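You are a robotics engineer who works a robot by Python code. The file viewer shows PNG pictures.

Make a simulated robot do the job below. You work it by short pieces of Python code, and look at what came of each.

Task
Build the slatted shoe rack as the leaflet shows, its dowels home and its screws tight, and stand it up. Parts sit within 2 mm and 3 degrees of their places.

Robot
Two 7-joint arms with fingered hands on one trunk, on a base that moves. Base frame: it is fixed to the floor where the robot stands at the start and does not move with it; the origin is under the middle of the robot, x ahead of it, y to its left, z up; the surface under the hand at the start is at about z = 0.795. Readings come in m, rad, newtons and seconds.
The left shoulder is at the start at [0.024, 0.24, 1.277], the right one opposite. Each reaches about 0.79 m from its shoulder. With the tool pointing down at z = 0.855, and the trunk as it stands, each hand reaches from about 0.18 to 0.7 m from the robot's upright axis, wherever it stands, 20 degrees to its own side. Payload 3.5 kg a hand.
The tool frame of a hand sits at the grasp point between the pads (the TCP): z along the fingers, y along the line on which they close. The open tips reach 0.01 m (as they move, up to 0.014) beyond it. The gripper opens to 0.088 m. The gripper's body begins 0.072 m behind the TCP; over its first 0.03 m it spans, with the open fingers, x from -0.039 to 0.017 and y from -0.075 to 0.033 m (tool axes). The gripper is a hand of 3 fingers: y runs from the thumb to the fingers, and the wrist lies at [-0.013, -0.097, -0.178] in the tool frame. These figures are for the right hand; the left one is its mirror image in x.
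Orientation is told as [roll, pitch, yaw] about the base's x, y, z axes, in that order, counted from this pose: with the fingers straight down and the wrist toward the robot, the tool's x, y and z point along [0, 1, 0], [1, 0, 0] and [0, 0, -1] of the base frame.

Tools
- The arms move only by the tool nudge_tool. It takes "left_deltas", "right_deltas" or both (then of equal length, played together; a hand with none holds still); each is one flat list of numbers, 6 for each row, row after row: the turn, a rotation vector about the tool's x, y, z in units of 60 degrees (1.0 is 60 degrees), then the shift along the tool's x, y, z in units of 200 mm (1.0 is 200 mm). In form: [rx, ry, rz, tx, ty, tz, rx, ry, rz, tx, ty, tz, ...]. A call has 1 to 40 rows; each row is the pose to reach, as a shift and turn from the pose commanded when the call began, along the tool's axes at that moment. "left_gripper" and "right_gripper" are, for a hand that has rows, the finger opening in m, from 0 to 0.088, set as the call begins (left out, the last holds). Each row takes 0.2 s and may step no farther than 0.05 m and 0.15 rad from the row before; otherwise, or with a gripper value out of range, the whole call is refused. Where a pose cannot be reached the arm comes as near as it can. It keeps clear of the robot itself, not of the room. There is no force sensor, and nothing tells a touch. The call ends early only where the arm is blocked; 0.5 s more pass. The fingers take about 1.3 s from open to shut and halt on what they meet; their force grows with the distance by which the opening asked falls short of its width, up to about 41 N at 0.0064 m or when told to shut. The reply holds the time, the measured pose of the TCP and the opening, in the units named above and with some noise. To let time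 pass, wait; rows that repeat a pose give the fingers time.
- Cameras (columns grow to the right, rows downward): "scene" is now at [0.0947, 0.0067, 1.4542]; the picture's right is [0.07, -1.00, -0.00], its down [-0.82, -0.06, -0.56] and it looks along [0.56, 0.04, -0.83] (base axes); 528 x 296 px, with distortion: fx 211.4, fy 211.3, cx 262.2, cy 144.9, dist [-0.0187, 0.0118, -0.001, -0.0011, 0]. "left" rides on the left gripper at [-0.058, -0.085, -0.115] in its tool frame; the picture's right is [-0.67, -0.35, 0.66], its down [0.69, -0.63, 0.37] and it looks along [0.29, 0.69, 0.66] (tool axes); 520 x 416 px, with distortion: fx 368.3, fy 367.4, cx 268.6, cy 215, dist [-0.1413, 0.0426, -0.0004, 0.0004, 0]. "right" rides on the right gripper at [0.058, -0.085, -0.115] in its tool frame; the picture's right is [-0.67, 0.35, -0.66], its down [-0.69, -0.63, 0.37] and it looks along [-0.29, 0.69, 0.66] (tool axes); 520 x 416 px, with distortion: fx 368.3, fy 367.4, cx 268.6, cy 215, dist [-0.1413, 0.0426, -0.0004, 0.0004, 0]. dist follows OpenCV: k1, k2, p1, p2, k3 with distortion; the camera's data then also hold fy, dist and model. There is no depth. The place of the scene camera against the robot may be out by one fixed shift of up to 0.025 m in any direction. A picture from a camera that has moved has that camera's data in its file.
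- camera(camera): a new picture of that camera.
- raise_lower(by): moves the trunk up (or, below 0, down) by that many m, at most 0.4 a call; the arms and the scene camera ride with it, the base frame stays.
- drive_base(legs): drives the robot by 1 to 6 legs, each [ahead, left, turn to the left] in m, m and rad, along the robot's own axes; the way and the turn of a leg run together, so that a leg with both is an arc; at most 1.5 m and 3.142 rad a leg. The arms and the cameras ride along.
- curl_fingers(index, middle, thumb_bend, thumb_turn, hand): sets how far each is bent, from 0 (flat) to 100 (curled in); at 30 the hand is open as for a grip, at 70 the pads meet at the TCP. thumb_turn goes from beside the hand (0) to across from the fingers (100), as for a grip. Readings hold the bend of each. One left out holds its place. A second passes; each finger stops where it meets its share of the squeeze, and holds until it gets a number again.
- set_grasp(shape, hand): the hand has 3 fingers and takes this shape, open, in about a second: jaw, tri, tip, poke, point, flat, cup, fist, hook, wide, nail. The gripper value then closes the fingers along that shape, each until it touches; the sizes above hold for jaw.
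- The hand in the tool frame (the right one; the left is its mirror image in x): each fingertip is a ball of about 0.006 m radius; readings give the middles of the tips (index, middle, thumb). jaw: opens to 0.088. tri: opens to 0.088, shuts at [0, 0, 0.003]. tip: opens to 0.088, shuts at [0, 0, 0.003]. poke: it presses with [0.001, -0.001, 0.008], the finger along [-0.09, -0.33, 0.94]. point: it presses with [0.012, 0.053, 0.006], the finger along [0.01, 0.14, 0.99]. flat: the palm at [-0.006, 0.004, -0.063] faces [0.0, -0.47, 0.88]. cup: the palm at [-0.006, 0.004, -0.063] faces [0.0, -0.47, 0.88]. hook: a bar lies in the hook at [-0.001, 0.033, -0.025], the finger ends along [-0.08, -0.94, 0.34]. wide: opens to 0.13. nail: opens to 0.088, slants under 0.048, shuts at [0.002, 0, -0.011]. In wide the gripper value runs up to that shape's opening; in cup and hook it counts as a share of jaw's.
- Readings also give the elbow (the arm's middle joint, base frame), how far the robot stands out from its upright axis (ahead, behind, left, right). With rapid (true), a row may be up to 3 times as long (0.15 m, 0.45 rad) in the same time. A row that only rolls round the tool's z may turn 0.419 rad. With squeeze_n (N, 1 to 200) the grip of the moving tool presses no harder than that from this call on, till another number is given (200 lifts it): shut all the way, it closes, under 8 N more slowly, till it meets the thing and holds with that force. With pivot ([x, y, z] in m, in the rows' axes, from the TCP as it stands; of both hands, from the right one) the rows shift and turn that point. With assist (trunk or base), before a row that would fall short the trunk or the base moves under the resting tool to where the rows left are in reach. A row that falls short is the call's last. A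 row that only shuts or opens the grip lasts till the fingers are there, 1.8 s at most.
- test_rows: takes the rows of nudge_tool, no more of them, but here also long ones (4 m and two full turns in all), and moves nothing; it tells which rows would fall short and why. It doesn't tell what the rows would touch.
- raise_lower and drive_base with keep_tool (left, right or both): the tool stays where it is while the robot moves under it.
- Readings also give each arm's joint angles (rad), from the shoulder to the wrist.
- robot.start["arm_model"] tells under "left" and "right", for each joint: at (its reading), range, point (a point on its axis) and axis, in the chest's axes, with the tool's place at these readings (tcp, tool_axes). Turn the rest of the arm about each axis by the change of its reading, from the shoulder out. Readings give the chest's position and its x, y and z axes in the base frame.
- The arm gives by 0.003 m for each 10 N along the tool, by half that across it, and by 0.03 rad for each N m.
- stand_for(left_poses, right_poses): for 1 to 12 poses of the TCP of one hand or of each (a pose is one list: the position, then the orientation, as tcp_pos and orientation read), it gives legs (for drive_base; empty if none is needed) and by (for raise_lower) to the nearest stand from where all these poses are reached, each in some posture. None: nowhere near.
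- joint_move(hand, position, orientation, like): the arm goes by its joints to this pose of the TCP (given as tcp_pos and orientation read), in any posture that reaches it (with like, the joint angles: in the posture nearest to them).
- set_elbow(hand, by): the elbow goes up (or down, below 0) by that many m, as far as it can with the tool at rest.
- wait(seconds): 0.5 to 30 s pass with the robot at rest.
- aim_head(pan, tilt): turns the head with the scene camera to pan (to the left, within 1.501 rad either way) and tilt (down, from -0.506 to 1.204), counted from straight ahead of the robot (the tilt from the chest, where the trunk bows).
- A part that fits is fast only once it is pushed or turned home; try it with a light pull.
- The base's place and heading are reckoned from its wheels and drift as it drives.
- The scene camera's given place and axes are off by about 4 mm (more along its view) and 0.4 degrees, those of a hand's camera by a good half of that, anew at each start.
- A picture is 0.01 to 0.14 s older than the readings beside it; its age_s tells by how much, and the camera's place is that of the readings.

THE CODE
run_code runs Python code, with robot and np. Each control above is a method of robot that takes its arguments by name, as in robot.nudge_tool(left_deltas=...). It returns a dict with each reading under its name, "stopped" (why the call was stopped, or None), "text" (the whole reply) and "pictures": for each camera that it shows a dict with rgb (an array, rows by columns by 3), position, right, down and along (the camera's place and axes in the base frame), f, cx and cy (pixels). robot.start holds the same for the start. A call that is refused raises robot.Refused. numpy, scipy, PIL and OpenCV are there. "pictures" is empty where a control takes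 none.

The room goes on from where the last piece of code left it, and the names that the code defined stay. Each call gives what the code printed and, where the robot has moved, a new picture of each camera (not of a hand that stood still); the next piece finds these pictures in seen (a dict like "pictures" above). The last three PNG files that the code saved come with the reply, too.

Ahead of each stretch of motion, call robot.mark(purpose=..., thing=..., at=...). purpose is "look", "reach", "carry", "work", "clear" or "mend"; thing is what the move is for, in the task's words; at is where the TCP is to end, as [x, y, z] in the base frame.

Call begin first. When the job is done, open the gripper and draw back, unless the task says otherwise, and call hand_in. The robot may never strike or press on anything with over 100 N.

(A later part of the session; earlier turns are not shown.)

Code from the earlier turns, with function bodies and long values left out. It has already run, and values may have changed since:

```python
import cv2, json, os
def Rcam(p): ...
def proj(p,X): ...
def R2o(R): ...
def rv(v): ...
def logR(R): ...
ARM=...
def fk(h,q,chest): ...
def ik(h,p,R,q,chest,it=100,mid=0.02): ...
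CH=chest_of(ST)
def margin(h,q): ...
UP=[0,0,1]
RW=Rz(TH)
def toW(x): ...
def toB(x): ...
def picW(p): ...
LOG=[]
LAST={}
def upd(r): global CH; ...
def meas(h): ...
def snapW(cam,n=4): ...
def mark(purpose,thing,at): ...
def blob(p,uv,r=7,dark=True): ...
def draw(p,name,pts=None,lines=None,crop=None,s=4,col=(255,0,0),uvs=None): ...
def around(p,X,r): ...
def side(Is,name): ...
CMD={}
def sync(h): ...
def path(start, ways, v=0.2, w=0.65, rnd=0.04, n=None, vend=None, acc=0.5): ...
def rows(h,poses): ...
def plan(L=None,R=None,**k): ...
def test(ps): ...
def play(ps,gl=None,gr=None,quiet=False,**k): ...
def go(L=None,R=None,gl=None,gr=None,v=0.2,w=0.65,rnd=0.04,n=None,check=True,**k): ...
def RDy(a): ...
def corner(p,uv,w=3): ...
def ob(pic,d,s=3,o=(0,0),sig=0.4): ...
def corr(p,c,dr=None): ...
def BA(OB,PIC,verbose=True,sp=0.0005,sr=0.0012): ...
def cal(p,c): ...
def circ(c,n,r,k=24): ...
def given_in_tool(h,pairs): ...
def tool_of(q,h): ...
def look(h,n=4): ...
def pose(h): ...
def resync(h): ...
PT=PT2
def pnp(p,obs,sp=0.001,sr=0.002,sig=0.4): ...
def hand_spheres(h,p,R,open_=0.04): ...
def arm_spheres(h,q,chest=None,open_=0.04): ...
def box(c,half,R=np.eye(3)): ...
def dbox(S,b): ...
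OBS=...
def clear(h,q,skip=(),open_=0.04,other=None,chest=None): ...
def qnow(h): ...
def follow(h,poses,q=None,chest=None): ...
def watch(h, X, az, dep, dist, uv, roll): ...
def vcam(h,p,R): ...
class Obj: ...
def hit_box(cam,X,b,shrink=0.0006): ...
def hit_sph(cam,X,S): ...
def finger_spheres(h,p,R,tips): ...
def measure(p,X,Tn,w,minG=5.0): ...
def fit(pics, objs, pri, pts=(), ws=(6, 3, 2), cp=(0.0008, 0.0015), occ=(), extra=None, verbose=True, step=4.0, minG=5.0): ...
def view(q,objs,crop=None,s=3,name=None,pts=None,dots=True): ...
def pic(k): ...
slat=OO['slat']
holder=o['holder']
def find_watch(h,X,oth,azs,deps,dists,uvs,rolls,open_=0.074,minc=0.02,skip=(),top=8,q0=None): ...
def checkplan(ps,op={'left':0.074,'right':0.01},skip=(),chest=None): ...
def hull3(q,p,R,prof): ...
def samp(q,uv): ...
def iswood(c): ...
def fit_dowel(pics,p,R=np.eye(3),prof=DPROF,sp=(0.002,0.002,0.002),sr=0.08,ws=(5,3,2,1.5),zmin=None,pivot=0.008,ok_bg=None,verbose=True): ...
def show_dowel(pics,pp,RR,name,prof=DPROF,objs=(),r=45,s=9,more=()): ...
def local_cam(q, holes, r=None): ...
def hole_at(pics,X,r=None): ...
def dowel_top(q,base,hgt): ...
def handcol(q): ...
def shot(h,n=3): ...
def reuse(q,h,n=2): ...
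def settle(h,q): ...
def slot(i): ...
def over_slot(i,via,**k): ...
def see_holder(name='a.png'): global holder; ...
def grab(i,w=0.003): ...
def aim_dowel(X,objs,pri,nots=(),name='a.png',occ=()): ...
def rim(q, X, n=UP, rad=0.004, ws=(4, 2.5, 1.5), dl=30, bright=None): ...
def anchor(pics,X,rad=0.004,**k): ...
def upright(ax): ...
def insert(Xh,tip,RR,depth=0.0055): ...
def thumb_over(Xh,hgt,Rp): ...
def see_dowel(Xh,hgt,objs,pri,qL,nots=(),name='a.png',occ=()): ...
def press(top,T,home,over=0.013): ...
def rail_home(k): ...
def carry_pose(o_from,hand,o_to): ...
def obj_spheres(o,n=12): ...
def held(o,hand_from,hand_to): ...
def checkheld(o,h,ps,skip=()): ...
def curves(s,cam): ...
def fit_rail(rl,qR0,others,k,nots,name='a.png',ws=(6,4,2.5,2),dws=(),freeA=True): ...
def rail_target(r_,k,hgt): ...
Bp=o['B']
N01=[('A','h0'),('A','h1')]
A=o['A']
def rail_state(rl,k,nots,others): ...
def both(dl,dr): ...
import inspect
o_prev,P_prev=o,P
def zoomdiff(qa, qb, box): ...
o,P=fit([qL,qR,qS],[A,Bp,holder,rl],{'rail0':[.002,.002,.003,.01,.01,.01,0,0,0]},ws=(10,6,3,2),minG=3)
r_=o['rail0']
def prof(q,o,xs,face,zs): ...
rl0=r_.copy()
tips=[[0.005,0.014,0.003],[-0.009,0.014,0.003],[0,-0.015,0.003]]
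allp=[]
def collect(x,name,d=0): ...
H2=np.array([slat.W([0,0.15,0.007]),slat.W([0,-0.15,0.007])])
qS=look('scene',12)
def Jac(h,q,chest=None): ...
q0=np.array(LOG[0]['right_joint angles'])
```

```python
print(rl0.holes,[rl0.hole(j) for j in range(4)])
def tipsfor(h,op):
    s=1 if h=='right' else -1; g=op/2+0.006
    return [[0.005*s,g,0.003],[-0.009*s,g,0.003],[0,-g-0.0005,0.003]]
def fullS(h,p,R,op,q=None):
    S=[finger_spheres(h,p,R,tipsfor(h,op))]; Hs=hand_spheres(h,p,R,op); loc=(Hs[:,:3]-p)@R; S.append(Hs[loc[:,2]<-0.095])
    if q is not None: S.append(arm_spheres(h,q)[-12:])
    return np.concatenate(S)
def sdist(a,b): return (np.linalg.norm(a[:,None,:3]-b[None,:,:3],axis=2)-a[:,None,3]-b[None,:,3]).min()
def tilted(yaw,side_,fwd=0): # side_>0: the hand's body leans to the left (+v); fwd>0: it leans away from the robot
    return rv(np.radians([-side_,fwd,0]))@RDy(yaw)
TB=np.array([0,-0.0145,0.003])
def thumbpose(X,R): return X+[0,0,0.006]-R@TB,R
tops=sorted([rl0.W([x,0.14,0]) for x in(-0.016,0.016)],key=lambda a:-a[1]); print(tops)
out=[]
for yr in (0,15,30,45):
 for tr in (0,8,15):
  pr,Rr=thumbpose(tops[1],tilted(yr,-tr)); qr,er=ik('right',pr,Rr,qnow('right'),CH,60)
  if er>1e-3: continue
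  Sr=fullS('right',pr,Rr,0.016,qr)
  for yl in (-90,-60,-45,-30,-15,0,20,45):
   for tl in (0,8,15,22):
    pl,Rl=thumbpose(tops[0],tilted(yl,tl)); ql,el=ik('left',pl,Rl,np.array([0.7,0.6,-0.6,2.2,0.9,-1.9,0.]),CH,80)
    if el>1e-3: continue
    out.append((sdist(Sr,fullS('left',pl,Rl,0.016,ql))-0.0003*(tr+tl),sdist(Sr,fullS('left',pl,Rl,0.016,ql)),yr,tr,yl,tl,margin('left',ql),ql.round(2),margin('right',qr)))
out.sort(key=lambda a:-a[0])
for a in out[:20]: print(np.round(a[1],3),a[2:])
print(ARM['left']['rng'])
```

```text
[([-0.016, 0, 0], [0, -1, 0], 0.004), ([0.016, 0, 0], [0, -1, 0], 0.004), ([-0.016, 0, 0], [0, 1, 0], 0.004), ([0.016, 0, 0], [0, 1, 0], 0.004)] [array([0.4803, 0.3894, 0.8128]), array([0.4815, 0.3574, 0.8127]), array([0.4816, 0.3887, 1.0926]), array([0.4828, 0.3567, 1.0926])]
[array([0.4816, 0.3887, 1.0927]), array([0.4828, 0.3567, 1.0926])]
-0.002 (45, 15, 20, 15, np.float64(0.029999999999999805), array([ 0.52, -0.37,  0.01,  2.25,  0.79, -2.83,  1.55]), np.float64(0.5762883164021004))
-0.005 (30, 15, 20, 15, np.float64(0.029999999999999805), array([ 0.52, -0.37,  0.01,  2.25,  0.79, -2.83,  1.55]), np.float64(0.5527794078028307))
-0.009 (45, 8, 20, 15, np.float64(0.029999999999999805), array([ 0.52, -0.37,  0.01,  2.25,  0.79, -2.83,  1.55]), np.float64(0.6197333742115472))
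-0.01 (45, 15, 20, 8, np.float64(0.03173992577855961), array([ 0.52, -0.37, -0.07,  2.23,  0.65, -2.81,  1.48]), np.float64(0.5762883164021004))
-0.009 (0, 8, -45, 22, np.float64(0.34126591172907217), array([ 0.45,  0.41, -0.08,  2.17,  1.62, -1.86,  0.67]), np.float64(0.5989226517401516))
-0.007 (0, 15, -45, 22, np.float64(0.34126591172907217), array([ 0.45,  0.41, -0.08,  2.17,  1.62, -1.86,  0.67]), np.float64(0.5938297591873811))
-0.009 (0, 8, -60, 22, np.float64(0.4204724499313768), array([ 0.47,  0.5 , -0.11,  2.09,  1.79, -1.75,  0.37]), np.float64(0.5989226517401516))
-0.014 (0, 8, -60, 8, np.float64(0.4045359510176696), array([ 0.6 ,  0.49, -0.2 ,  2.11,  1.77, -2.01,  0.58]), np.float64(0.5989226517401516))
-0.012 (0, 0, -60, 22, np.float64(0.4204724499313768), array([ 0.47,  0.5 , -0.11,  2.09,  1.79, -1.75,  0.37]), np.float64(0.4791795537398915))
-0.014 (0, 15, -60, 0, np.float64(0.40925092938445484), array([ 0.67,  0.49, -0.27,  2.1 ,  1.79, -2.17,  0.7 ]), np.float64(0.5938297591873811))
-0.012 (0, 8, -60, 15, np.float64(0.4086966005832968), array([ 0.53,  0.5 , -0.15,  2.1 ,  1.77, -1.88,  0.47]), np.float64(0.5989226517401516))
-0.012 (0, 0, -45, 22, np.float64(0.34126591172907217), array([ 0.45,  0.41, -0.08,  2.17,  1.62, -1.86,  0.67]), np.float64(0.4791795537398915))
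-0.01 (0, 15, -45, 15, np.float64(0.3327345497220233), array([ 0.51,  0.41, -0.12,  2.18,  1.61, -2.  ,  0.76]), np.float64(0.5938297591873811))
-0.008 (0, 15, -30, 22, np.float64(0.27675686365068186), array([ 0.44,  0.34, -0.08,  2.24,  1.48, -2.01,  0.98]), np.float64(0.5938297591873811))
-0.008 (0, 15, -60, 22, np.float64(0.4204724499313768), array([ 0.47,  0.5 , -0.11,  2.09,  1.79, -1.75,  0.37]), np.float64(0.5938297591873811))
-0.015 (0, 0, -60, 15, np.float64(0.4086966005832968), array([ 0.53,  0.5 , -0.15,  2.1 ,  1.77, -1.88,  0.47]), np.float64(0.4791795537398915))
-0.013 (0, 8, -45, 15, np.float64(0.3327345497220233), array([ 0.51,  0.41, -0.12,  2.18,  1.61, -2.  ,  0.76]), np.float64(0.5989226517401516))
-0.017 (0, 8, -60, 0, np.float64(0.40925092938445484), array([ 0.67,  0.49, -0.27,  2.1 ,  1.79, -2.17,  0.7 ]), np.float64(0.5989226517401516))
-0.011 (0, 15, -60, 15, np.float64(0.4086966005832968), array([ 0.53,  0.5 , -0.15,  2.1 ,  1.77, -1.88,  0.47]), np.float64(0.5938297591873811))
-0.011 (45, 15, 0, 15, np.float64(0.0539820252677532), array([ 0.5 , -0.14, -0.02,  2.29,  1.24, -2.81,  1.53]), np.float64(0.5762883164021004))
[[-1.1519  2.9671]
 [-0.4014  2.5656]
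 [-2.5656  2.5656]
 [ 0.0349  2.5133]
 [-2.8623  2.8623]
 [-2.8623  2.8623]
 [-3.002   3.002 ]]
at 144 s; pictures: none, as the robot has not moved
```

```python
def Lside(az,pitch,roll=0):
    az,pitch,roll=np.radians([az,pitch,roll]); z=np.array([np.cos(pitch)*np.cos(az),np.cos(pitch)*np.sin(az),-np.sin(pitch)])
    x=UP-z*(UP@z); x=x/np.linalg.norm(x); return rv(z*roll)@np.array([x,np.cross(z,x),z]).T
UP=np.array(UP,float)
IB=np.array(tipsfor('left',0.016)[0])
out=[]
for yr in (0,15,35):
  pr,Rr=thumbpose(tops[1],tilted(yr,0)); qr,er=ik('right',pr,Rr,qnow('right'),CH,60)
  if er>1e-3: continue
  Sr=fullS('right',pr,Rr,0.016,qr)
  for az in (-110,-90,-70,-50,-30):
   for pt in (15,25,35):
     for ro in (0,):
      Rl=Lside(az,pt,ro); pl=tops[0]+[0,0,0.006]-Rl@IB; ql,el=ik('left',pl,Rl,np.array([0.5,0.9,-1.0,2.0,-1.2,-0.5,0.6]),CH,80)
      if el>1e-3: continue
      Sl=fullS('left',pl,Rl,0.016,ql); c=vcam('left',pl,Rl)
      out.append((sdist(Sr,Sl),yr,az,pt,round(margin('left',ql),2),ql.round(2),round(margin('right',qr),2),dbox(Sl[2:],rl0.box()).min().round(4),proj(c,[tops[0],rl0.p]).round(0).tolist(),round((Jac('left',ql)[2]**2).sum(),3),round((Jac('right',qr)[2]**2).sum(),3)))
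out.sort(key=lambda a:-a[0])
for a in out[:24]: print(np.round(a[0],3),*a[1:])
```

```text
0.01 15 -50 15 0.55 [ 0.45  1.08 -0.54  1.97 -1.05  0.99  0.2 ] 0.67 0.0002 [[296.0, 247.0], [537.0, 79.0]] 0.321 0.274
0.009 0 -70 15 0.03 [ 1.62  1.14 -2.11  1.68 -2.44 -1.34  2.97] 0.48 -0.0019 [[296.0, 247.0], [545.0, 88.0]] 0.289 0.261
0.009 15 -70 15 0.03 [ 1.62  1.14 -2.11  1.68 -2.44 -1.34  2.97] 0.67 -0.0019 [[296.0, 247.0], [545.0, 88.0]] 0.289 0.274
0.008 15 -70 25 0.81 [ 0.8   1.04 -0.77  1.7  -1.12  1.48  0.01] 0.67 0.0005 [[296.0, 248.0], [534.0, 130.0]] 0.314 0.274
0.008 15 -50 25 0.53 [ 0.62  1.17 -0.68  1.98 -1.07  0.97  0.4 ] 0.67 0.002 [[296.0, 248.0], [528.0, 122.0]] 0.314 0.274
0.008 0 -50 15 0.55 [ 0.45  1.08 -0.54  1.97 -1.05  0.99  0.2 ] 0.48 0.0002 [[296.0, 247.0], [537.0, 79.0]] 0.321 0.261
0.007 0 -70 25 0.81 [ 0.8   1.04 -0.77  1.7  -1.12  1.48  0.01] 0.48 0.0005 [[296.0, 248.0], [534.0, 130.0]] 0.314 0.261
0.007 15 -70 35 0.8 [ 0.93  1.07 -0.88  1.71 -1.17  1.49  0.17] 0.67 0.0027 [[297.0, 249.0], [518.0, 168.0]] 0.306 0.274
0.007 35 -30 15 0.27 [ 0.45  1.28 -0.72  2.24 -1.01  0.28  0.61] 0.67 0.001 [[296.0, 247.0], [531.0, 69.0]] 0.326 0.288
0.006 35 -50 15 0.55 [ 0.45  1.08 -0.54  1.97 -1.05  0.99  0.2 ] 0.67 0.0002 [[296.0, 247.0], [537.0, 79.0]] 0.321 0.288
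0.005 15 -30 15 0.27 [ 0.45  1.28 -0.72  2.24 -1.01  0.28  0.61] 0.67 0.001 [[296.0, 247.0], [531.0, 69.0]] 0.326 0.274
0.005 35 -50 25 0.53 [ 0.62  1.17 -0.68  1.98 -1.07  0.97  0.4 ] 0.67 0.002 [[296.0, 248.0], [528.0, 122.0]] 0.314 0.288
0.005 15 -50 35 0.53 [ 1.01  1.31 -1.11  1.98 -0.87  0.87  0.46] 0.67 0.0037 [[297.0, 249.0], [514.0, 160.0]] 0.304 0.274
0.005 0 -50 25 0.53 [ 0.62  1.17 -0.68  1.98 -1.07  0.97  0.4 ] 0.48 0.002 [[296.0, 248.0], [528.0, 122.0]] 0.314 0.261
0.005 0 -70 35 0.8 [ 0.93  1.07 -0.88  1.71 -1.17  1.49  0.17] 0.48 0.0027 [[297.0, 249.0], [518.0, 168.0]] 0.306 0.261
0.005 0 -90 35 0.93 [ 1.13  0.93 -1.05  1.45 -1.28  1.93 -0.27] 0.48 0.0018 [[297.0, 249.0], [525.0, 175.0]] 0.298 0.261
0.004 35 -30 25 0.25 [ 0.96  1.44 -1.25  2.26 -0.54  0.17  0.47] 0.67 0.0025 [[296.0, 248.0], [524.0, 112.0]] 0.299 0.288
0.004 35 -50 35 0.53 [ 1.01  1.31 -1.11  1.98 -0.87  0.87  0.46] 0.67 0.0037 [[297.0, 249.0], [514.0, 160.0]] 0.304 0.288
0.003 15 -30 25 0.25 [ 0.96  1.44 -1.25  2.26 -0.54  0.17  0.47] 0.67 0.0025 [[296.0, 248.0], [524.0, 112.0]] 0.299 0.274
0.002 0 -30 15 0.27 [ 0.45  1.28 -0.72  2.24 -1.01  0.28  0.61] 0.48 0.001 [[296.0, 247.0], [531.0, 69.0]] 0.326 0.261
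0.002 35 -30 35 0.28 [ 1.5   1.44 -1.77  2.24 -0.18  0.18  0.32] 0.67 0.004 [[297.0, 249.0], [511.0, 151.0]] 0.285 0.288
0.002 0 -50 35 0.53 [ 1.01  1.31 -1.11  1.98 -0.87  0.87  0.46] 0.48 0.0037 [[297.0, 249.0], [514.0, 160.0]] 0.304 0.261
0.001 15 -30 35 0.28 [ 1.5   1.44 -1.77  2.24 -0.18  0.18  0.32] 0.67 0.004 [[297.0, 249.0], [511.0, 151.0]] 0.285 0.274
0.0 0 -30 25 0.25 [ 0.96  1.44 -1.25  2.26 -0.54  0.17  0.47] 0.48 0.0025 [[296.0, 248.0], [524.0, 112.0]] 0.299 0.261
at 144 s; pictures: none, as the robot has not moved
```

```python
def sarg(a,b):
    d=(np.linalg.norm(a[:,None,:3]-b[None,:,:3],axis=2)-a[:,None,3]-b[None,:,3]); i,j=np.unravel_index(d.argmin(),d.shape); return round(d.min(),4),int(i),int(j)
opL=0.004; IB=np.array(tipsfor('left',opL)[0])
for yr in (20,35):
  pr,Rr=thumbpose(tops[1],tilted(yr,0)); qr,er=ik('right',pr,Rr,qnow('right'),CH,60); Sr=fullS('right',pr,Rr,0.016,qr)
  for az in (-70,-60,-50):
   for pt in (20,25):
      Rl=Lside(az,pt); pl=tops[0]+[0,0,0.006]-Rl@IB; ql,el=ik('left',pl,Rl,np.array([0.5,0.9,-1.0,2.0,-1.2,0.5,0.6]),CH,80); Sl=fullS('left',pl,Rl,opL,ql)
      print(yr,az,pt,sarg(Sr,Sl),ql.round(2),dbox(Sl[2:],rl0.box()).min().round(4))
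pr,Rr=thumbpose(tops[1],tilted(25,0)); Rl=Lside(-60,22); pl=tops[0]+[0,0,0.006]-Rl@IB
hv=np.array([0,0,0.008])
ps=plan(L=[(np.array([0.43,0.47,1.0]),rv(0.45*logR(Rl@CMD['left'][1].T))@CMD['left'][1]),(pl+[-0.025,0.04,0.03],Rl),(pl+hv,Rl)],R=[(pr+hv,Rr)],rnd=0.04)
checkplan(ps,op={'left':0.004,'right':0.016}); print(test(ps))
```

```text
20 -70 20 (np.float64(0.0071), 1, 20) [ 0.76  1.05 -0.77  1.72 -1.04  1.44 -0.08] -0.0
20 -70 25 (np.float64(0.0068), 1, 20) [ 0.82  1.07 -0.82  1.73 -1.07  1.43  0.01] 0.001
20 -60 20 (np.float64(0.0098), 1, 20) [ 0.65  1.11 -0.7   1.86 -1.    1.18  0.1 ] 0.001
20 -60 25 (np.float64(0.009), 22, 11) [ 0.72  1.14 -0.76  1.87 -1.03  1.18  0.2 ] 0.0019
20 -50 20 (np.float64(0.009), 22, 11) [ 0.56  1.17 -0.67  2.   -0.99  0.91  0.29] 0.0018
20 -50 25 (np.float64(0.0079), 22, 11) [ 0.65  1.2  -0.73  2.01 -1.02  0.91  0.4 ] 0.0026
35 -70 20 (np.float64(-0.0018), 1, 20) [ 0.76  1.05 -0.77  1.72 -1.04  1.44 -0.08] -0.0
35 -70 25 (np.float64(-0.0021), 1, 20) [ 0.82  1.07 -0.82  1.73 -1.07  1.43  0.01] 0.001
35 -60 20 (np.float64(0.0009), 1, 20) [ 0.65  1.11 -0.7   1.86 -1.    1.18  0.1 ] 0.001
35 -60 25 (np.float64(0.0005), 1, 20) [ 0.72  1.14 -0.76  1.87 -1.03  1.18  0.2 ] 0.0019
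35 -50 20 (np.float64(0.0037), 1, 20) [ 0.56  1.17 -0.67  2.   -0.99  0.91  0.29] 0.0018
35 -50 25 (np.float64(0.0033), 1, 20) [ 0.65  1.2  -0.73  2.01 -1.02  0.91  0.4 ] 0.0026
left ik err 0.0001 max dq [0.35 0.09 0.32 0.05 0.17 0.12 0.17] end [ 1.77  1.22 -2.22  1.88 -2.45 -1.04  2.93] [(64, 'ra'), (64, 'ra'), (65, 'ra'), (65, 'ra'), (65, 'ra'), (65, 'ra'), (62, 'ra'), (56, 'ra'), (49, 'ra'), (42, 'ra'), (35, 'ra'), (34, 'ra'), (36, 'ra'), (23, 'ra'), (11, 'ra'), (8, 'ra')]
right ik err 0.0001 max dq [0.   0.   0.   0.01 0.   0.02 0.03] end [ 1.24  0.29 -0.97  1.84  1.37 -2.02  1.75] [(5, 'ra'), (5, 'ra'), (5, 'ra'), (5, 'ra'), (5, 'ra'), (6, 'ra'), (6, 'ra'), (6, 'ra'), (7, 'ra'), (7, 'ra'), (7, 'ra'), (8, 'ra'), (8, 'ra'), (8, 'ra'), (8, 'ra'), (8, 'ra')]
every row is in reach
every row is in reach
left fingertips at the last pose, as now bent (base frame): [[0.505, 0.298, 1.108], [0.507, 0.293, 1.121], [0.592, 0.331, 1.113]]
right fingertips at the last pose, as now bent (base frame): [[0.561, 0.294, 1.106], [0.565, 0.28, 1.106], [0.531, 0.279, 1.107]]
at 144 s; pictures: scene
```

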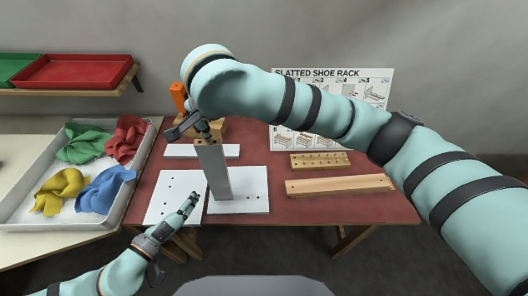

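```python
pr,Rr=thumbpose(tops[1],tilted(20,0)); Rl=Lside(-60,22); pl=tops[0]+[0,0,0.006]-Rl@IB
pa=pl+[-0.02,0.035,0.025]
qa,e=ik('left',pa,Rl,np.array([0.65,1.11,-0.7,1.86,-1.0,1.18,0.1]),CH,80); print(qa,e)
def jline(h,qa,n=14,op=0.08,skip=()):
    q0=qnow(h); oh='left' if h=='right' else 'right'; out=[]
    for t in np.linspace(0,1,n+1)[1:]:
        q=q0+t*(qa-q0); p,R,_,_=fk(h,q,CH); out.append((p,R)); print(round(t,2),p.round(3),clear(h,q,open_=op,other=arm_spheres(oh,qnow(oh),open_=0.016),skip=skip))
    return out
jl=jline('left',qa,op=0.04)
```

```text
[ 0.6004  1.2524 -0.6253  1.9371 -0.9437  1.2383  0.0995] 4.7307064480773497e-05
0.07 [0.438 0.469 0.889] (0.042, 'rail0')
0.14 [0.452 0.467 0.892] (0.032, 'rail0')
0.21 [0.464 0.464 0.897] (0.023, 'rail0')
0.29 [0.475 0.461 0.905] (0.017, 'rail0')
0.36 [0.483 0.458 0.917] (0.013, 'rail0')
0.43 [0.49  0.454 0.931] (0.009, 'rail0')
0.5 [0.496 0.45  0.948] (0.007, 'rail0')
0.57 [0.499 0.445 0.967] (0.005, 'rail0')
0.64 [0.499 0.441 0.989] (0.003, 'rail0')
0.71 [0.498 0.437 1.013] (0.003, 'rail0')
0.79 [0.494 0.434 1.039] (0.001, 'rail0')
0.86 [0.488 0.431 1.068] (-0.0, 'rail0')
0.93 [0.479 0.429 1.098] (0.01, 'rail0')
1.0 [0.468 0.429 1.129] (0.027, 'other')
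at 144 s; pictures: none, as the robot has not moved
```

```python
def jpath(h,qa,bow=(0,0,0),n=16,q0=None,start=None):
    # rows along a joint-space line, bowed in space, starting and ending on the wanted poses
    q0=qnow(h) if q0 is None else q0; start=start or CMD[h]; f0=fk(h,q0,CH); dp=start[0]-f0[0]; dR=logR(start[1]@f0[1].T); out=[]
    for j in range(1,n+1):
        t=j/n; f=0.18; s=(t*t/(2*f) if t<f else (1-f-(1-t)**2/(2*f) if t>1-f else t-f/2))/(1-f)
        p,R,_,_=fk(h,q0+s*(qa-q0),CH); out.append((p+dp*(1-s)+np.array(bow)*4*s*(1-s),rv(dR*(1-s))@R))
    return out
qh,e=ik('left',pl+hv+[0,0,0.004],Rl,qa,CH,80)
pL_=jpath('left',qh,bow=(-0.02,0.05,0.02),n=15)
pL_=pL_[:-1]+[(pl+hv+[0,0,0.004],Rl)]
def zlift(ps,dz): 
    n=len(ps); return [(p+np.array(dz)*np.exp(-((i+1-0.83*n)/(0.13*n))**2)*(i<n-1),R) for i,(p,R) in enumerate(ps)]
pL_=zlift(pL_,[-0.008,0.016,0.018])
ps={'left':pL_,'right':path(CMD['right'],[(pr+hv,Rr)],n=len(pL_))}
for (p,R),(p0_,R0_) in zip(pL_,[CMD['left']]+pL_): print(p.round(3),round(np.linalg.norm(p-p0_),3),round(np.linalg.norm(logR(R@R0_.T)),3))
checkplan(ps,op={'left':0.004,'right':0.016}); print(follow('left',pL_)[0].round(2))
```

```text
[0.425 0.468 0.887] 0.003 0.023
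[0.432 0.473 0.891] 0.009 0.068
[0.442 0.479 0.898] 0.014 0.112
[0.453 0.484 0.908] 0.016 0.124
[0.463 0.485 0.921] 0.016 0.125
[0.472 0.483 0.936] 0.018 0.127
[0.48  0.478 0.954] 0.02 0.129
[0.486 0.471 0.973] 0.022 0.132
[0.49  0.462 0.996] 0.024 0.135
[0.492 0.453 1.022] 0.028 0.139
[0.49  0.445 1.054] 0.033 0.143
[0.486 0.436 1.087] 0.035 0.146
[0.484 0.421 1.112] 0.029 0.136
[0.485 0.405 1.121] 0.018 0.085
[0.488 0.393 1.116] 0.013 0.029
left ik err 0.0002 max dq [0.24 0.07 0.21 0.03 0.25 0.16 0.27] end [ 1.77  1.23 -2.2   1.88 -2.47 -1.04  2.95] [(63, 'B'), (62, 'ra'), (60, 'ra'), (59, 'ra'), (57, 'ra'), (54, 'ra'), (50, 'ra'), (44, 'ra'), (37, 'ra'), (31, 'ra'), (26, 'ra'), (17, 'ra'), (13, 'ra'), (16, 'ra'), (12, 'ra')]
right ik err 0.0002 max dq [0.   0.   0.01 0.01 0.01 0.03 0.05] end [ 1.26  0.28 -0.98  1.84  1.39 -2.09  1.88] [(5, 'ra'), (5, 'ra'), (5, 'ra'), (5, 'ra'), (6, 'ra'), (6, 'ra'), (6, 'ra'), (7, 'ra'), (7, 'ra'), (7, 'ra'), (8, 'ra'), (8, 'ra'), (8, 'ra'), (8, 'ra'), (8, 'ra')]
every row is in reach
[[-0.    0.99 -1.02  2.   -1.36 -0.72  1.72]
 [ 0.03  1.04 -1.02  2.01 -1.35 -0.66  1.69]
 [ 0.1   1.11 -1.04  2.02 -1.35 -0.57  1.66]
 [ 0.19  1.18 -1.06  2.03 -1.4  -0.46  1.67]
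 [ 0.28  1.25 -1.09  2.03 -1.54 -0.35  1.76]
 [ 0.42  1.31 -1.18  2.03 -1.78 -0.3   1.98]
 [ 0.63  1.36 -1.36  2.03 -2.03 -0.32  2.25]
 [ 0.87  1.39 -1.56  2.02 -2.23 -0.38  2.49]
 [ 1.07  1.4  -1.73  2.   -2.4  -0.46  2.69]
 [ 1.25  1.4  -1.85  1.99 -2.53 -0.56  2.85]
 [ 1.41  1.41 -1.95  1.99 -2.61 -0.69  2.97]
 [ 1.65  1.38 -2.15  1.97 -2.54 -0.85  2.97]
 [ 1.78  1.32 -2.24  1.94 -2.49 -0.98  2.97]
 [ 1.79  1.27 -2.23  1.91 -2.48 -1.03  2.97]
 [ 1.77  1.23 -2.2   1.88 -2.47 -1.04  2.95]]
at 144 s; pictures: scene
```

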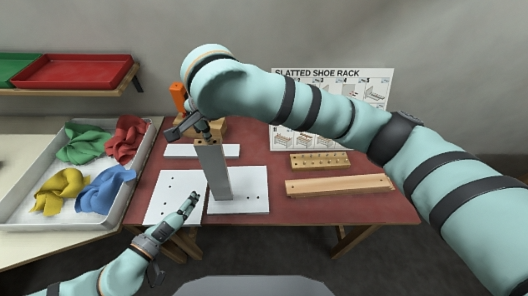

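```python
pa=pl+[-0.055,0.085,0.012]
qa,e=ik('left',pa,Rl,np.array([0.4,1.11,-0.55,1.86,-1.1,1.18,0.1]),CH,80); print(qa,e)
jl=jline('left',qa,op=0.08)
```

```text
[ 0.3128  1.3208 -0.3883  1.9751 -0.9738  1.3775 -0.0286] 1.6267510968060123e-06
0.07 [0.436 0.474 0.887] (0.031, 'rail0')
0.14 [0.446 0.477 0.888] (0.029, 'rail0')
0.21 [0.455 0.48  0.892] (0.025, 'rail0')
0.29 [0.463 0.481 0.898] (0.024, 'rail0')
0.36 [0.469 0.482 0.908] (0.024, 'rail0')
0.43 [0.473 0.482 0.921] (0.025, 'rail0')
0.5 [0.475 0.482 0.937] (0.027, 'rail0')
0.57 [0.476 0.481 0.955] (0.027, 'rail0')
0.64 [0.474 0.48  0.977] (0.028, 'rail0')
0.71 [0.471 0.479 1.   ] (0.032, 'rail0')
0.79 [0.465 0.478 1.026] (0.04, 'rail0')
0.86 [0.456 0.477 1.055] (0.051, 'rail0')
0.93 [0.446 0.477 1.085] (0.066, 'rail0')
1.0 [0.433 0.478 1.116] (0.088, 'rail0')
at 144 s; pictures: none, as the robot has not moved
```

```python
def jmove(h,p,R,like):
    r=upd(robot.joint_move(hand=h,position=[float(x) for x in toB(p)],orientation=[float(x) for x in R2o(RW@R)],like=[float(x) for x in like]))
    CMD[h]=(np.array(p),R); m=meas(h); print(h,'at',m[0],'err mm',((m[0]-p)*1e3).round(1),logR(m[1]@R.T).round(3),np.round(qnow(h),2)); return r
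mark('reach','first rail',pl)
r=jmove('left',pa,Rl,qa)
ps=plan(L=[(pl+[-0.015,0.025,0.016],Rl),(pl+[0,0,0.011],Rl)],R=[(pr+hv,Rr)],n=7)
checkplan(ps,op={'left':0.03,'right':0.016})
play(ps,gl=opL)
qL=shot('left',2); qR=shot('right',2)
for q in (qL,qR): q['not']=set(N01); q['cp']=(0.003,0.005)
o,P=fit([qL,qR],[A,Bp,holder,rl0],{'rail0':[.0005,.0005,.0003,.003,.003,.003,0,0,0]},ws=(14,8,5,3,2),minG=3)
settle('left',P[0]); settle('right',P[1])
side([view(P[0],o,s=2),view(P[1],o,s=2)],'a.png'); print(LAST['left_fingertips'],LAST['right_fingertips'])
```

```text
left at [0.4321 0.4784 1.1177] err mm [-1.  -0.1  1.2] [-0.003  0.003  0.001] [ 0.31  1.33 -0.39  1.98 -0.96  1.38 -0.04]
left ik err 0.0001 max dq [0.09 0.07 0.06 0.03 0.04 0.03 0.07] end [ 0.63  1.07 -0.6   1.88 -1.12  1.25  0.22] [(77, 'ra'), (66, 'ra'), (47, 'ra'), (26, 'ra'), (16, 'ra'), (11, 'ot'), (8, 'ot')]
right ik err 0.0002 max dq [0.01 0.   0.01 0.01 0.02 0.05 0.1 ] end [ 1.27  0.28 -0.98  1.84  1.4  -2.09  1.88] [(5, 'ra'), (5, 'ra'), (6, 'ra'), (7, 'ra'), (8, 'ra'), (8, 'ra'), (8, 'ra')]
every row is in reach
left n 7 at [0.4885 0.393  1.1143] err mm [ 0.4 -0.5 -1.2] rot [-0.004  0.005  0.001] grip 0.0357 q [ 0.63  1.08 -0.6   1.88 -1.11  1.25  0.21]
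right n 7 at [0.4948 0.3674 1.1088] err mm [-1.7  5.7 -0.8] rot [-0.002 -0.011  0.004] grip 0.0192 q [ 1.28  0.27 -0.99  1.84  1.39 -2.1   1.9 ]
["left joints allow a turn about the tool's z of: [2.269, -3.84]", "right joints allow a turn about the tool's z of: [1.047, -2.618]"]
n 298 rms px 0.20
  rail0 p [0.4815 0.3732 0.9528] z-axis [-0.9995 -0.0321  0.002 ] x-axis [ 0.0321 -0.9995 -0.0013] dim [ 57.8 279.9  17.9] | d [-0.1  0.1  0.2 -1.2 -2.7 -4.6] sd [0.3 0.2 0.3 1.4 1.8 2.3 0.  0.  0. ]
  cam left [ 0.4  3.1  7.3 -3.5  7.6 -2.2]
  cam right [ 1.1  1.6  1.9  2.6 -3.5  1.3]
left true-cmd mm [ 0.1 -7.6 -0.9] mrad [2.4 4.6 5.7]
right true-cmd mm [-1.6  1.4 -0.3] mrad [  2.  -10.8   4.4]
[[-0.0055, 0.0245, 0.0045], [0.0093, 0.0225, 0.0043], [0.0002, -0.0239, 0.0014]] [[0.0059, 0.0167, 0.0044], [-0.0091, 0.0155, 0.0033], [0.0, -0.0165, 0.003]]
at 149 s; pictures: scene, right, left
```

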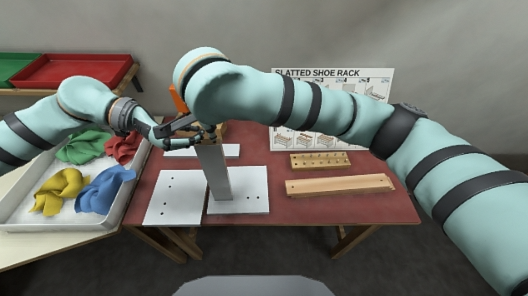

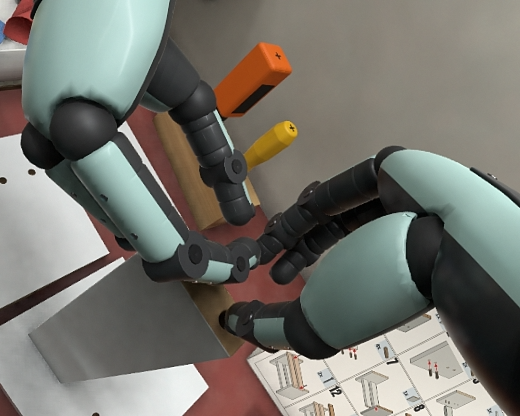

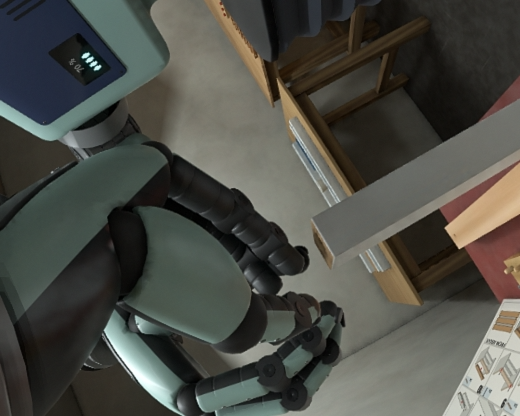

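```python
LAST['left_fingertips']=tipsfor('left',opL)
qL=shot('left',2); qR=shot('right',2)
for q in (qL,qR): q['not']=set(N01); q['cp']=(0.003,0.005)
def tie(O_,P_):
    a=tool_of(P_[0],'left'); return (a[0]+a[1]@IB-XI)/0.002 if XI is not None else np.zeros(0)
XI=None
o,P=fit([qL,qR],[A,Bp,holder,rl0],{'rail0':[.0005,.0005,.0003,.003,.003,.003,0,0,0]},ws=(10,5,3,2),minG=3)
aL=tool_of(P[0],'left'); aR=tool_of(P[1],'right')
tl=np.array([aL[0]+aL[1]@np.array(t) for t in tipsfor('left',opL)]); tr=np.array([aR[0]+aR[1]@np.array(t) for t in LAST['right_fingertips']])
print((tl[0]-tops[0])*1e3,(tr[2]-tops[1])*1e3)
Is=[]
for q in P:
    Is.append(draw(q,None,lines=[l for l in o['rail0'].lines(q['position'])]+[circ(t,t-q['position'],0.006) for t in list(tl)+list(tr)],uvs=q['uvs'],crop=around(q,(tops[0]+tops[1])/2,85),s=5))
side(Is,'a.png'); view(P[0],o,s=2,name='b.png')
```

```text
n 326 rms px 0.20
  rail0 p [0.4816 0.3729 0.9526] z-axis [-0.9995 -0.0319  0.0029] x-axis [ 0.0319 -0.9995 -0.0041] dim [ 57.8 279.9  17.9] | d [ 0.  -0.2 -0.   1.5 -1.6 -4.8] sd [0.3 0.2 0.3 1.3 1.8 2.2 0.  0.  0. ]
  cam left [ 1.5  3.   6.9 -3.9  4.5 -3.3]
  cam right [ 1.6  2.2  1.9  3.7 -4.5  2.5]
[ 0.4638 -7.3104 15.4479] [-3.3274  0.1246 13.4841]
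at 149 s; pictures: a.png, b.png
```

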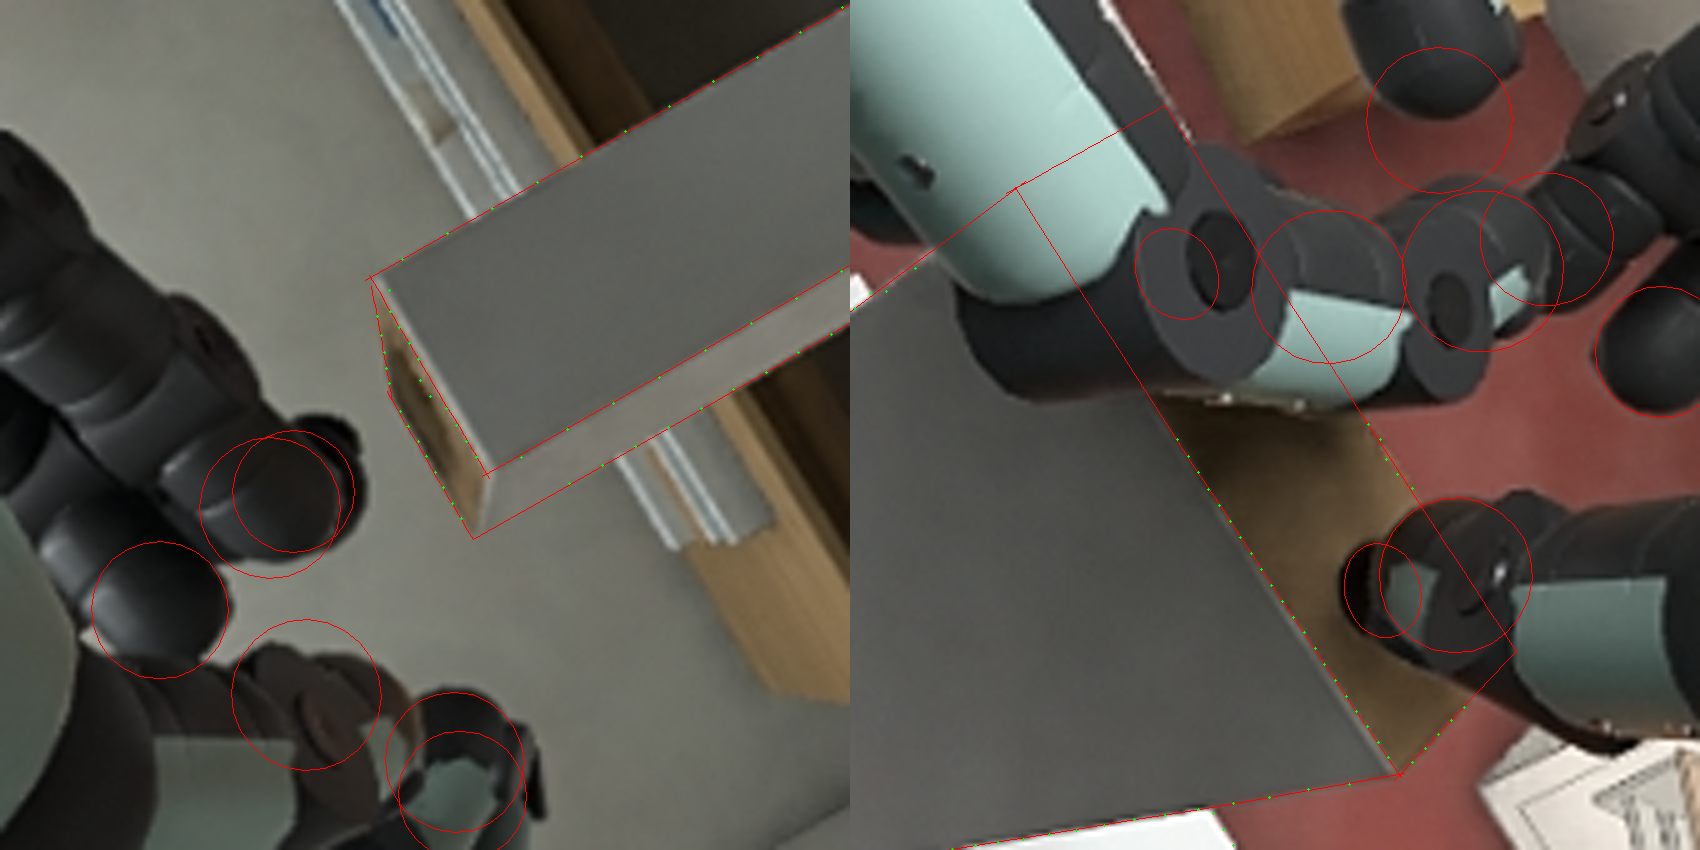

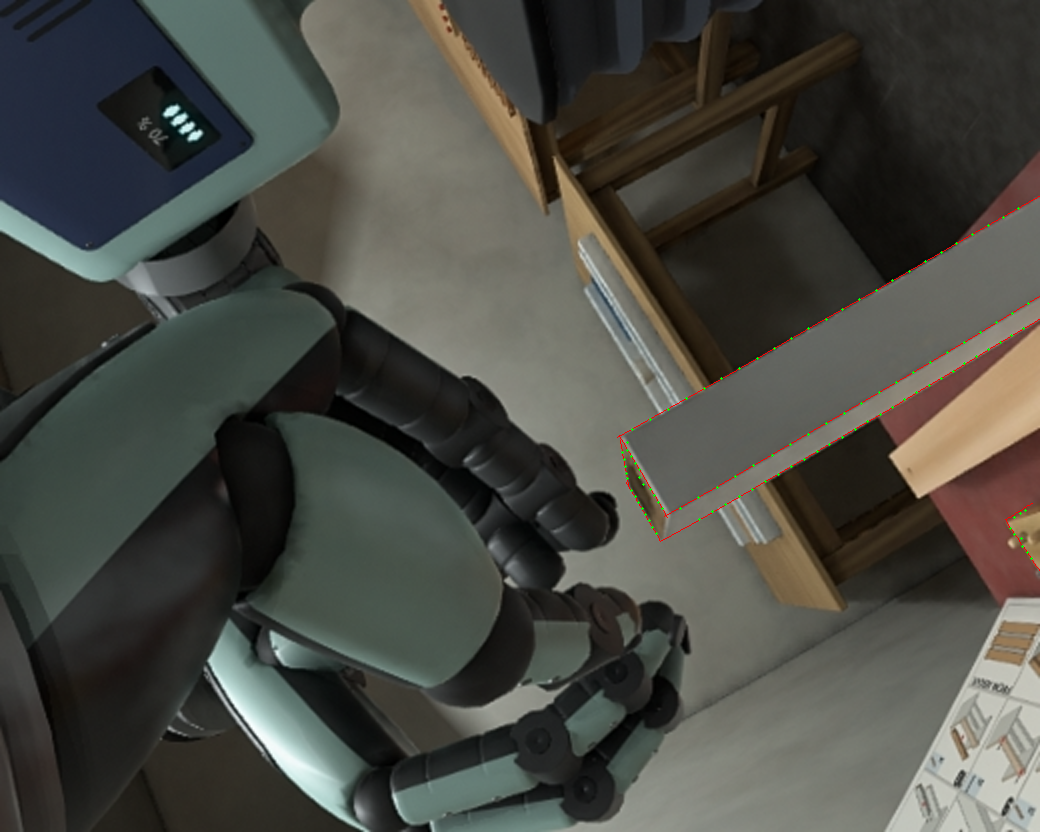

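```python
CMD['left']=(aL[0]+[-0.001,0.006,0],CMD['left'][1]); CMD['right']=(aR[0],CMD['right'][1])
RLp,RRp=CMD['left'][1],CMD['right'][1]
tL=CMD['left'][0]+(tops[0]+[0,0,0.0055]-(tl[0]+[-0.001,0.006,0])); tR=CMD['right'][0]+(tops[1]+[0,0,0.0055]-tr[2])
hovL,hovR=CMD['left'][0].copy(),CMD['right'][0].copy(); P_hov=P
def pitch(): return np.array(LAST['chest axes'])[0,2]
r=upd(robot.wait(seconds=0.5)) if False else None
offL=meas('left')[0]-CMD['left'][0]; offR=meas('right')[0]-CMD['right'][0]; pit0=pitch(); print(pit0,offL,offR)
def press2(dl,dr,n=5,first=False,ff=0.00014):
    sh=np.array([ff*(dl+dr)*1e3,0,0])
    pre={'left':[],'right':[]}
    if first:
        pre={'left':path(CMD['left'],[(tL+[0,0,0.002],RLp)],n=3),'right':path(CMD['right'],[(tR+[0,0,0.002],RRp)],n=3)}
    st={h:(pre[h][-1] if first else CMD[h]) for h in pre}
    r=play({'left':pre['left']+path(st['left'],[(tL+sh-[0,0,dl],RLp)],n=n),'right':pre['right']+path(st['right'],[(tR+sh-[0,0,dr],RRp)],n=n)},quiet=True)
    print('L at',((meas('left')[0]-offL-tL)*1e3).round(1),r['left_fingertips'][0],'R at',((meas('right')[0]-offR-tR)*1e3).round(1),r['right_fingertips'][2],'lean',round(pitch()-pit0,4))
def top_state(rl_,k,nots,others,name='a.png',ref=None):
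    qL=shot('left',2); qR=shot('right',2)
    for q in (qL,qR): q['not']=set(nots); q['cp']=(0.003,0.005)
    o,P=fit([qR],[A]+others+[rl_],{rl_.name:[.001,.001,.003,.005,.005,.003,0,0,0]},ws=(10,5,3,2),minG=3,verbose=False); r_=o[rl_.name]
    print('  gap mm',[((r_.hole(j)-A.hole(2*k+j))*1e3).round(2) for j in(0,1)],'rot',logR(r_.R@rail_home(k).R.T))
    side([draw(qL,None,crop=around(qL,r_.W([0,.14,0]),80),s=5),view(P[0],o,crop=around(P[0],r_.W([0,.14,0]),80),s=5)],name); return o,P
o,P=top_state(rl0,0,N01,[Bp,holder])
mark('work','first rail',tR)
press2(0.012,0.015,n=6,first=True); o,P=top_state(rl0,0,N01,[Bp,holder])
```

```text
-0.0325 [0.0009 0.0008 0.0004] [-0.0001  0.0048 -0.0005]
  gap mm [array([ 0.6 , -0.29,  0.84]), array([ 0.7 , -0.29,  0.73])] rot [0.0033 0.0024 0.0029]
["left joints allow a turn about the tool's z of: [2.269, -4.014]", "right joints allow a turn about the tool's z of: [0.698, -2.793]"]
L at [-1.1 -2.  -1.6] [-0.0035, 0.0058, 0.002] R at [-1.  -1.4  0.5] [-0.0018, -0.0138, 0.0013] lean 0.0071
  gap mm [array([ 0.69, -0.27,  0.38]), array([ 0.8 , -0.26,  0.28])] rot [0.003  0.0034 0.0035]
at 151 s; pictures: scene, right, left, a.png
```

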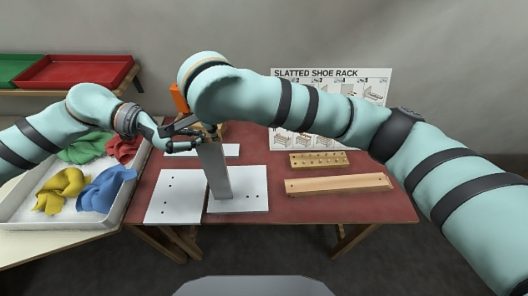

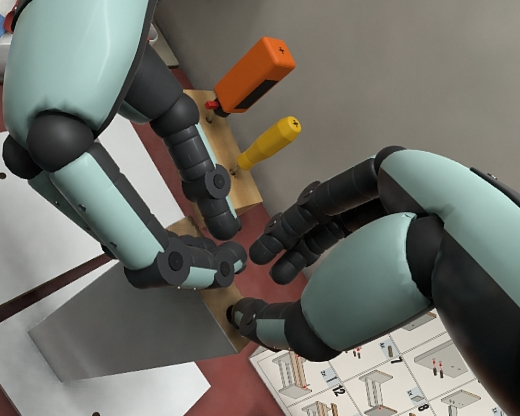

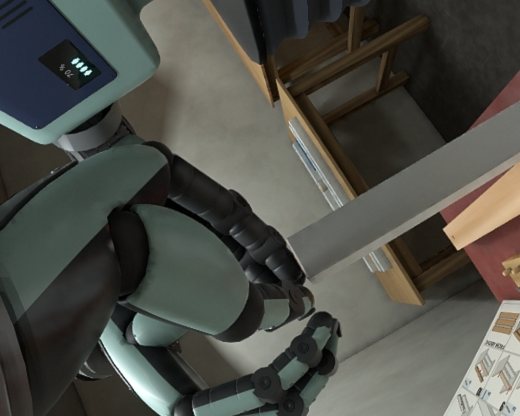

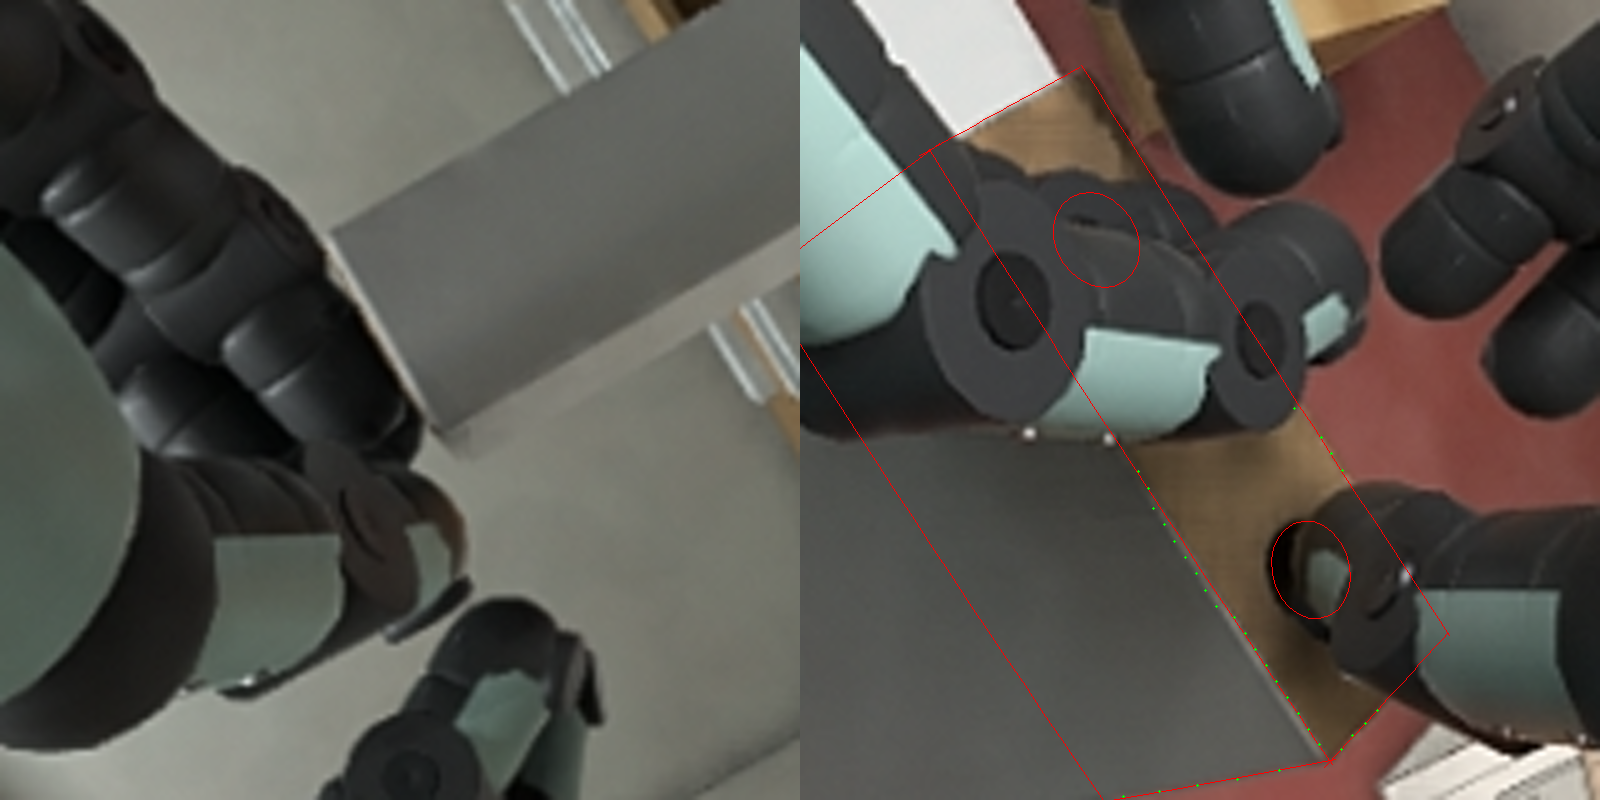

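```python
def scene_shift(a,b):
    out=[]
    for box in ((0,40,130,110),(405,0,528,110),(20,130,110,215)):
        A_=cv2.cvtColor(a,cv2.COLOR_RGB2GRAY).astype(np.float32); B2=cv2.cvtColor(b,cv2.COLOR_RGB2GRAY).astype(np.float32)
        m=np.zeros(A_.shape,np.uint8); m[box[1]:box[3],box[0]:box[2]]=255
        try: c,Wm=cv2.findTransformECC(A_,B2,np.eye(2,3,dtype=np.float32),cv2.MOTION_TRANSLATION,(3,100,1e-6),m,3); out.append((round(c,3),Wm[:,2].round(2).tolist()))
        except Exception as e: out.append(None)
    return out
def tshift(a,b,box=(290,150,400,205)):
    A_=cv2.cvtColor(a,cv2.COLOR_RGB2GRAY).astype(np.float32); B2=cv2.cvtColor(b,cv2.COLOR_RGB2GRAY).astype(np.float32)
    m=np.zeros(A_.shape,np.uint8); m[box[1]:box[3],box[0]:box[2]]=255
    c,Wm=cv2.findTransformECC(A_,B2,np.eye(2,3,dtype=np.float32),cv2.MOTION_TRANSLATION,(3,100,1e-6),m,3); return round(c,3),Wm[:,2].round(2).tolist()
ref=LOG[-2]['pictures']['scene']['rgb'] if 'pictures' in LOG[-2] and 'scene' in LOG[-2]['pictures'] else None
for r in LOG[-20:]:
    pc=r.get('pictures',{})
    if 'scene' in pc and ref is not None: print(r['clock'],np.array(r['chest axes'])[0,2],r['chest position'],tshift(ref,pc['scene']['rgb'],(280,172,372,215)),tshift(ref,pc['scene']['rgb'],(20,150,110,225)))
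    else: print(r['clock'],list(pc))
```

```text
121.5 []
123.0 []
123.9 []
125.1 []
126.5 []
127.6 []
128.7 []
129.6 []
130.3 []
131.6 []
132.6 []
133.9 []
135.7 []
137.2 []
138.3 []
140.9 []
143.6 []
146.0 []
147.8 []
151.0 []
at 151 s; pictures: none, as the robot has not moved
```

```python
qN=look('scene',6)
for nm,q in (('earlier press',P_prev[1]),('rest',qS)):
    print(nm,tshift(q['rgb'],qN['rgb'],(280,172,372,215)),tshift(q['rgb'],qN['rgb'],(20,150,110,225)),tshift(q['rgb'],qN['rgb'],(0,45,60,110)))
print(LAST['text'][:900])
```

```text
earlier press (0.999, [0.05000000074505806, -0.0]) (0.733, [0.4300000071525574, -0.05000000074505806]) (0.778, [-2.450000047683716, -0.3100000023841858])
rest (0.997, [-0.5400000214576721, -1.0199999809265137]) (0.734, [1.3600000143051147, -0.7300000190734863]) (0.785, [0.20999999344348907, 0.11999999731779099])
clock: 151.0
left_tcp_pos: [0.5441, 0.3097, 1.1028]
left_orientation: [1.202, -0.004, -2.779]
left_grip_width: 0.0045
left_shape: jaw
left_bend: [71.0, 68.0, 69.0, 100.0]
left_fingertips: [[-0.0035, 0.0058, 0.002], [0.0092, 0.0078, 0.0032], [0.0004, -0.0093, 0.0031]]
left_joint angles: [0.614, 1.051, -0.62, 1.833, -1.115, 1.265, 0.148]
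left_elbow: [0.3763, 0.6998, 1.1625]
right_tcp_pos: [0.549, 0.2821, 1.1013]
right_orientation: [-0.008, -0.008, 0.194]
right_grip_width: 0.0214
right_shape: jaw
right_bend: [61.0, 61.0, 60.0, 100.0]
right_fingertips: [[0.0059, 0.0167, 0.0044], [-0.0091, 0.0155, 0.0033], [-0.0018, -0.0138, 0.0013]]
right_joint angles: [1.258, 0.262, -0.997, 1.794, 1.349, -2.051, 1.838]
right_elbow: [0.4074, -0.0183, 1.1982]
left joints allow a turn about the tool's z of: [2.269, -4.014]
right joints allow a turn about the tool's z of: [0.698, -2.793]
trunk travel left (down
at 151 s; pictures: none, as the robot has not moved
```

```python
P_a=P
press2(0.0135,0.017,n=4); o,P=top_state(rl0,0,N01,[Bp,holder])
q2=look('scene',6); print(tshift(qN['rgb'],q2['rgb'],(280,172,372,215)))
print(tool_of(P[0],'right')[0]-tool_of(P_a[0],'right')[0]); print(zoomdiff(P_a[0],P[0],(0,170,210,416)))
```

```text
["left joints allow a turn about the tool's z of: [2.269, -4.014]", "right joints allow a turn about the tool's z of: [0.698, -2.793]"]
L at [-2.5 -1.1 -0.5] [-0.0057, 0.0057, 0.0037] R at [ 1.3 -0.8  1.2] [-0.0014, -0.0162, 0.0015] lean 0.0074
  gap mm [array([ 0.32, -0.33, -0.08]), array([ 0.43, -0.33, -0.13])] rot [0.0013 0.0038 0.0034]
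(1.0, [0.05999999865889549, -0.05000000074505806])
[0.0019 0.0013 0.    ]
(0.9867808929460926, array([[ 1.0111,  0.0043, -4.3214],
       [ 0.0032,  1.0014,  0.8476]], dtype=float32))
at 152 s; pictures: scene, a.png
```

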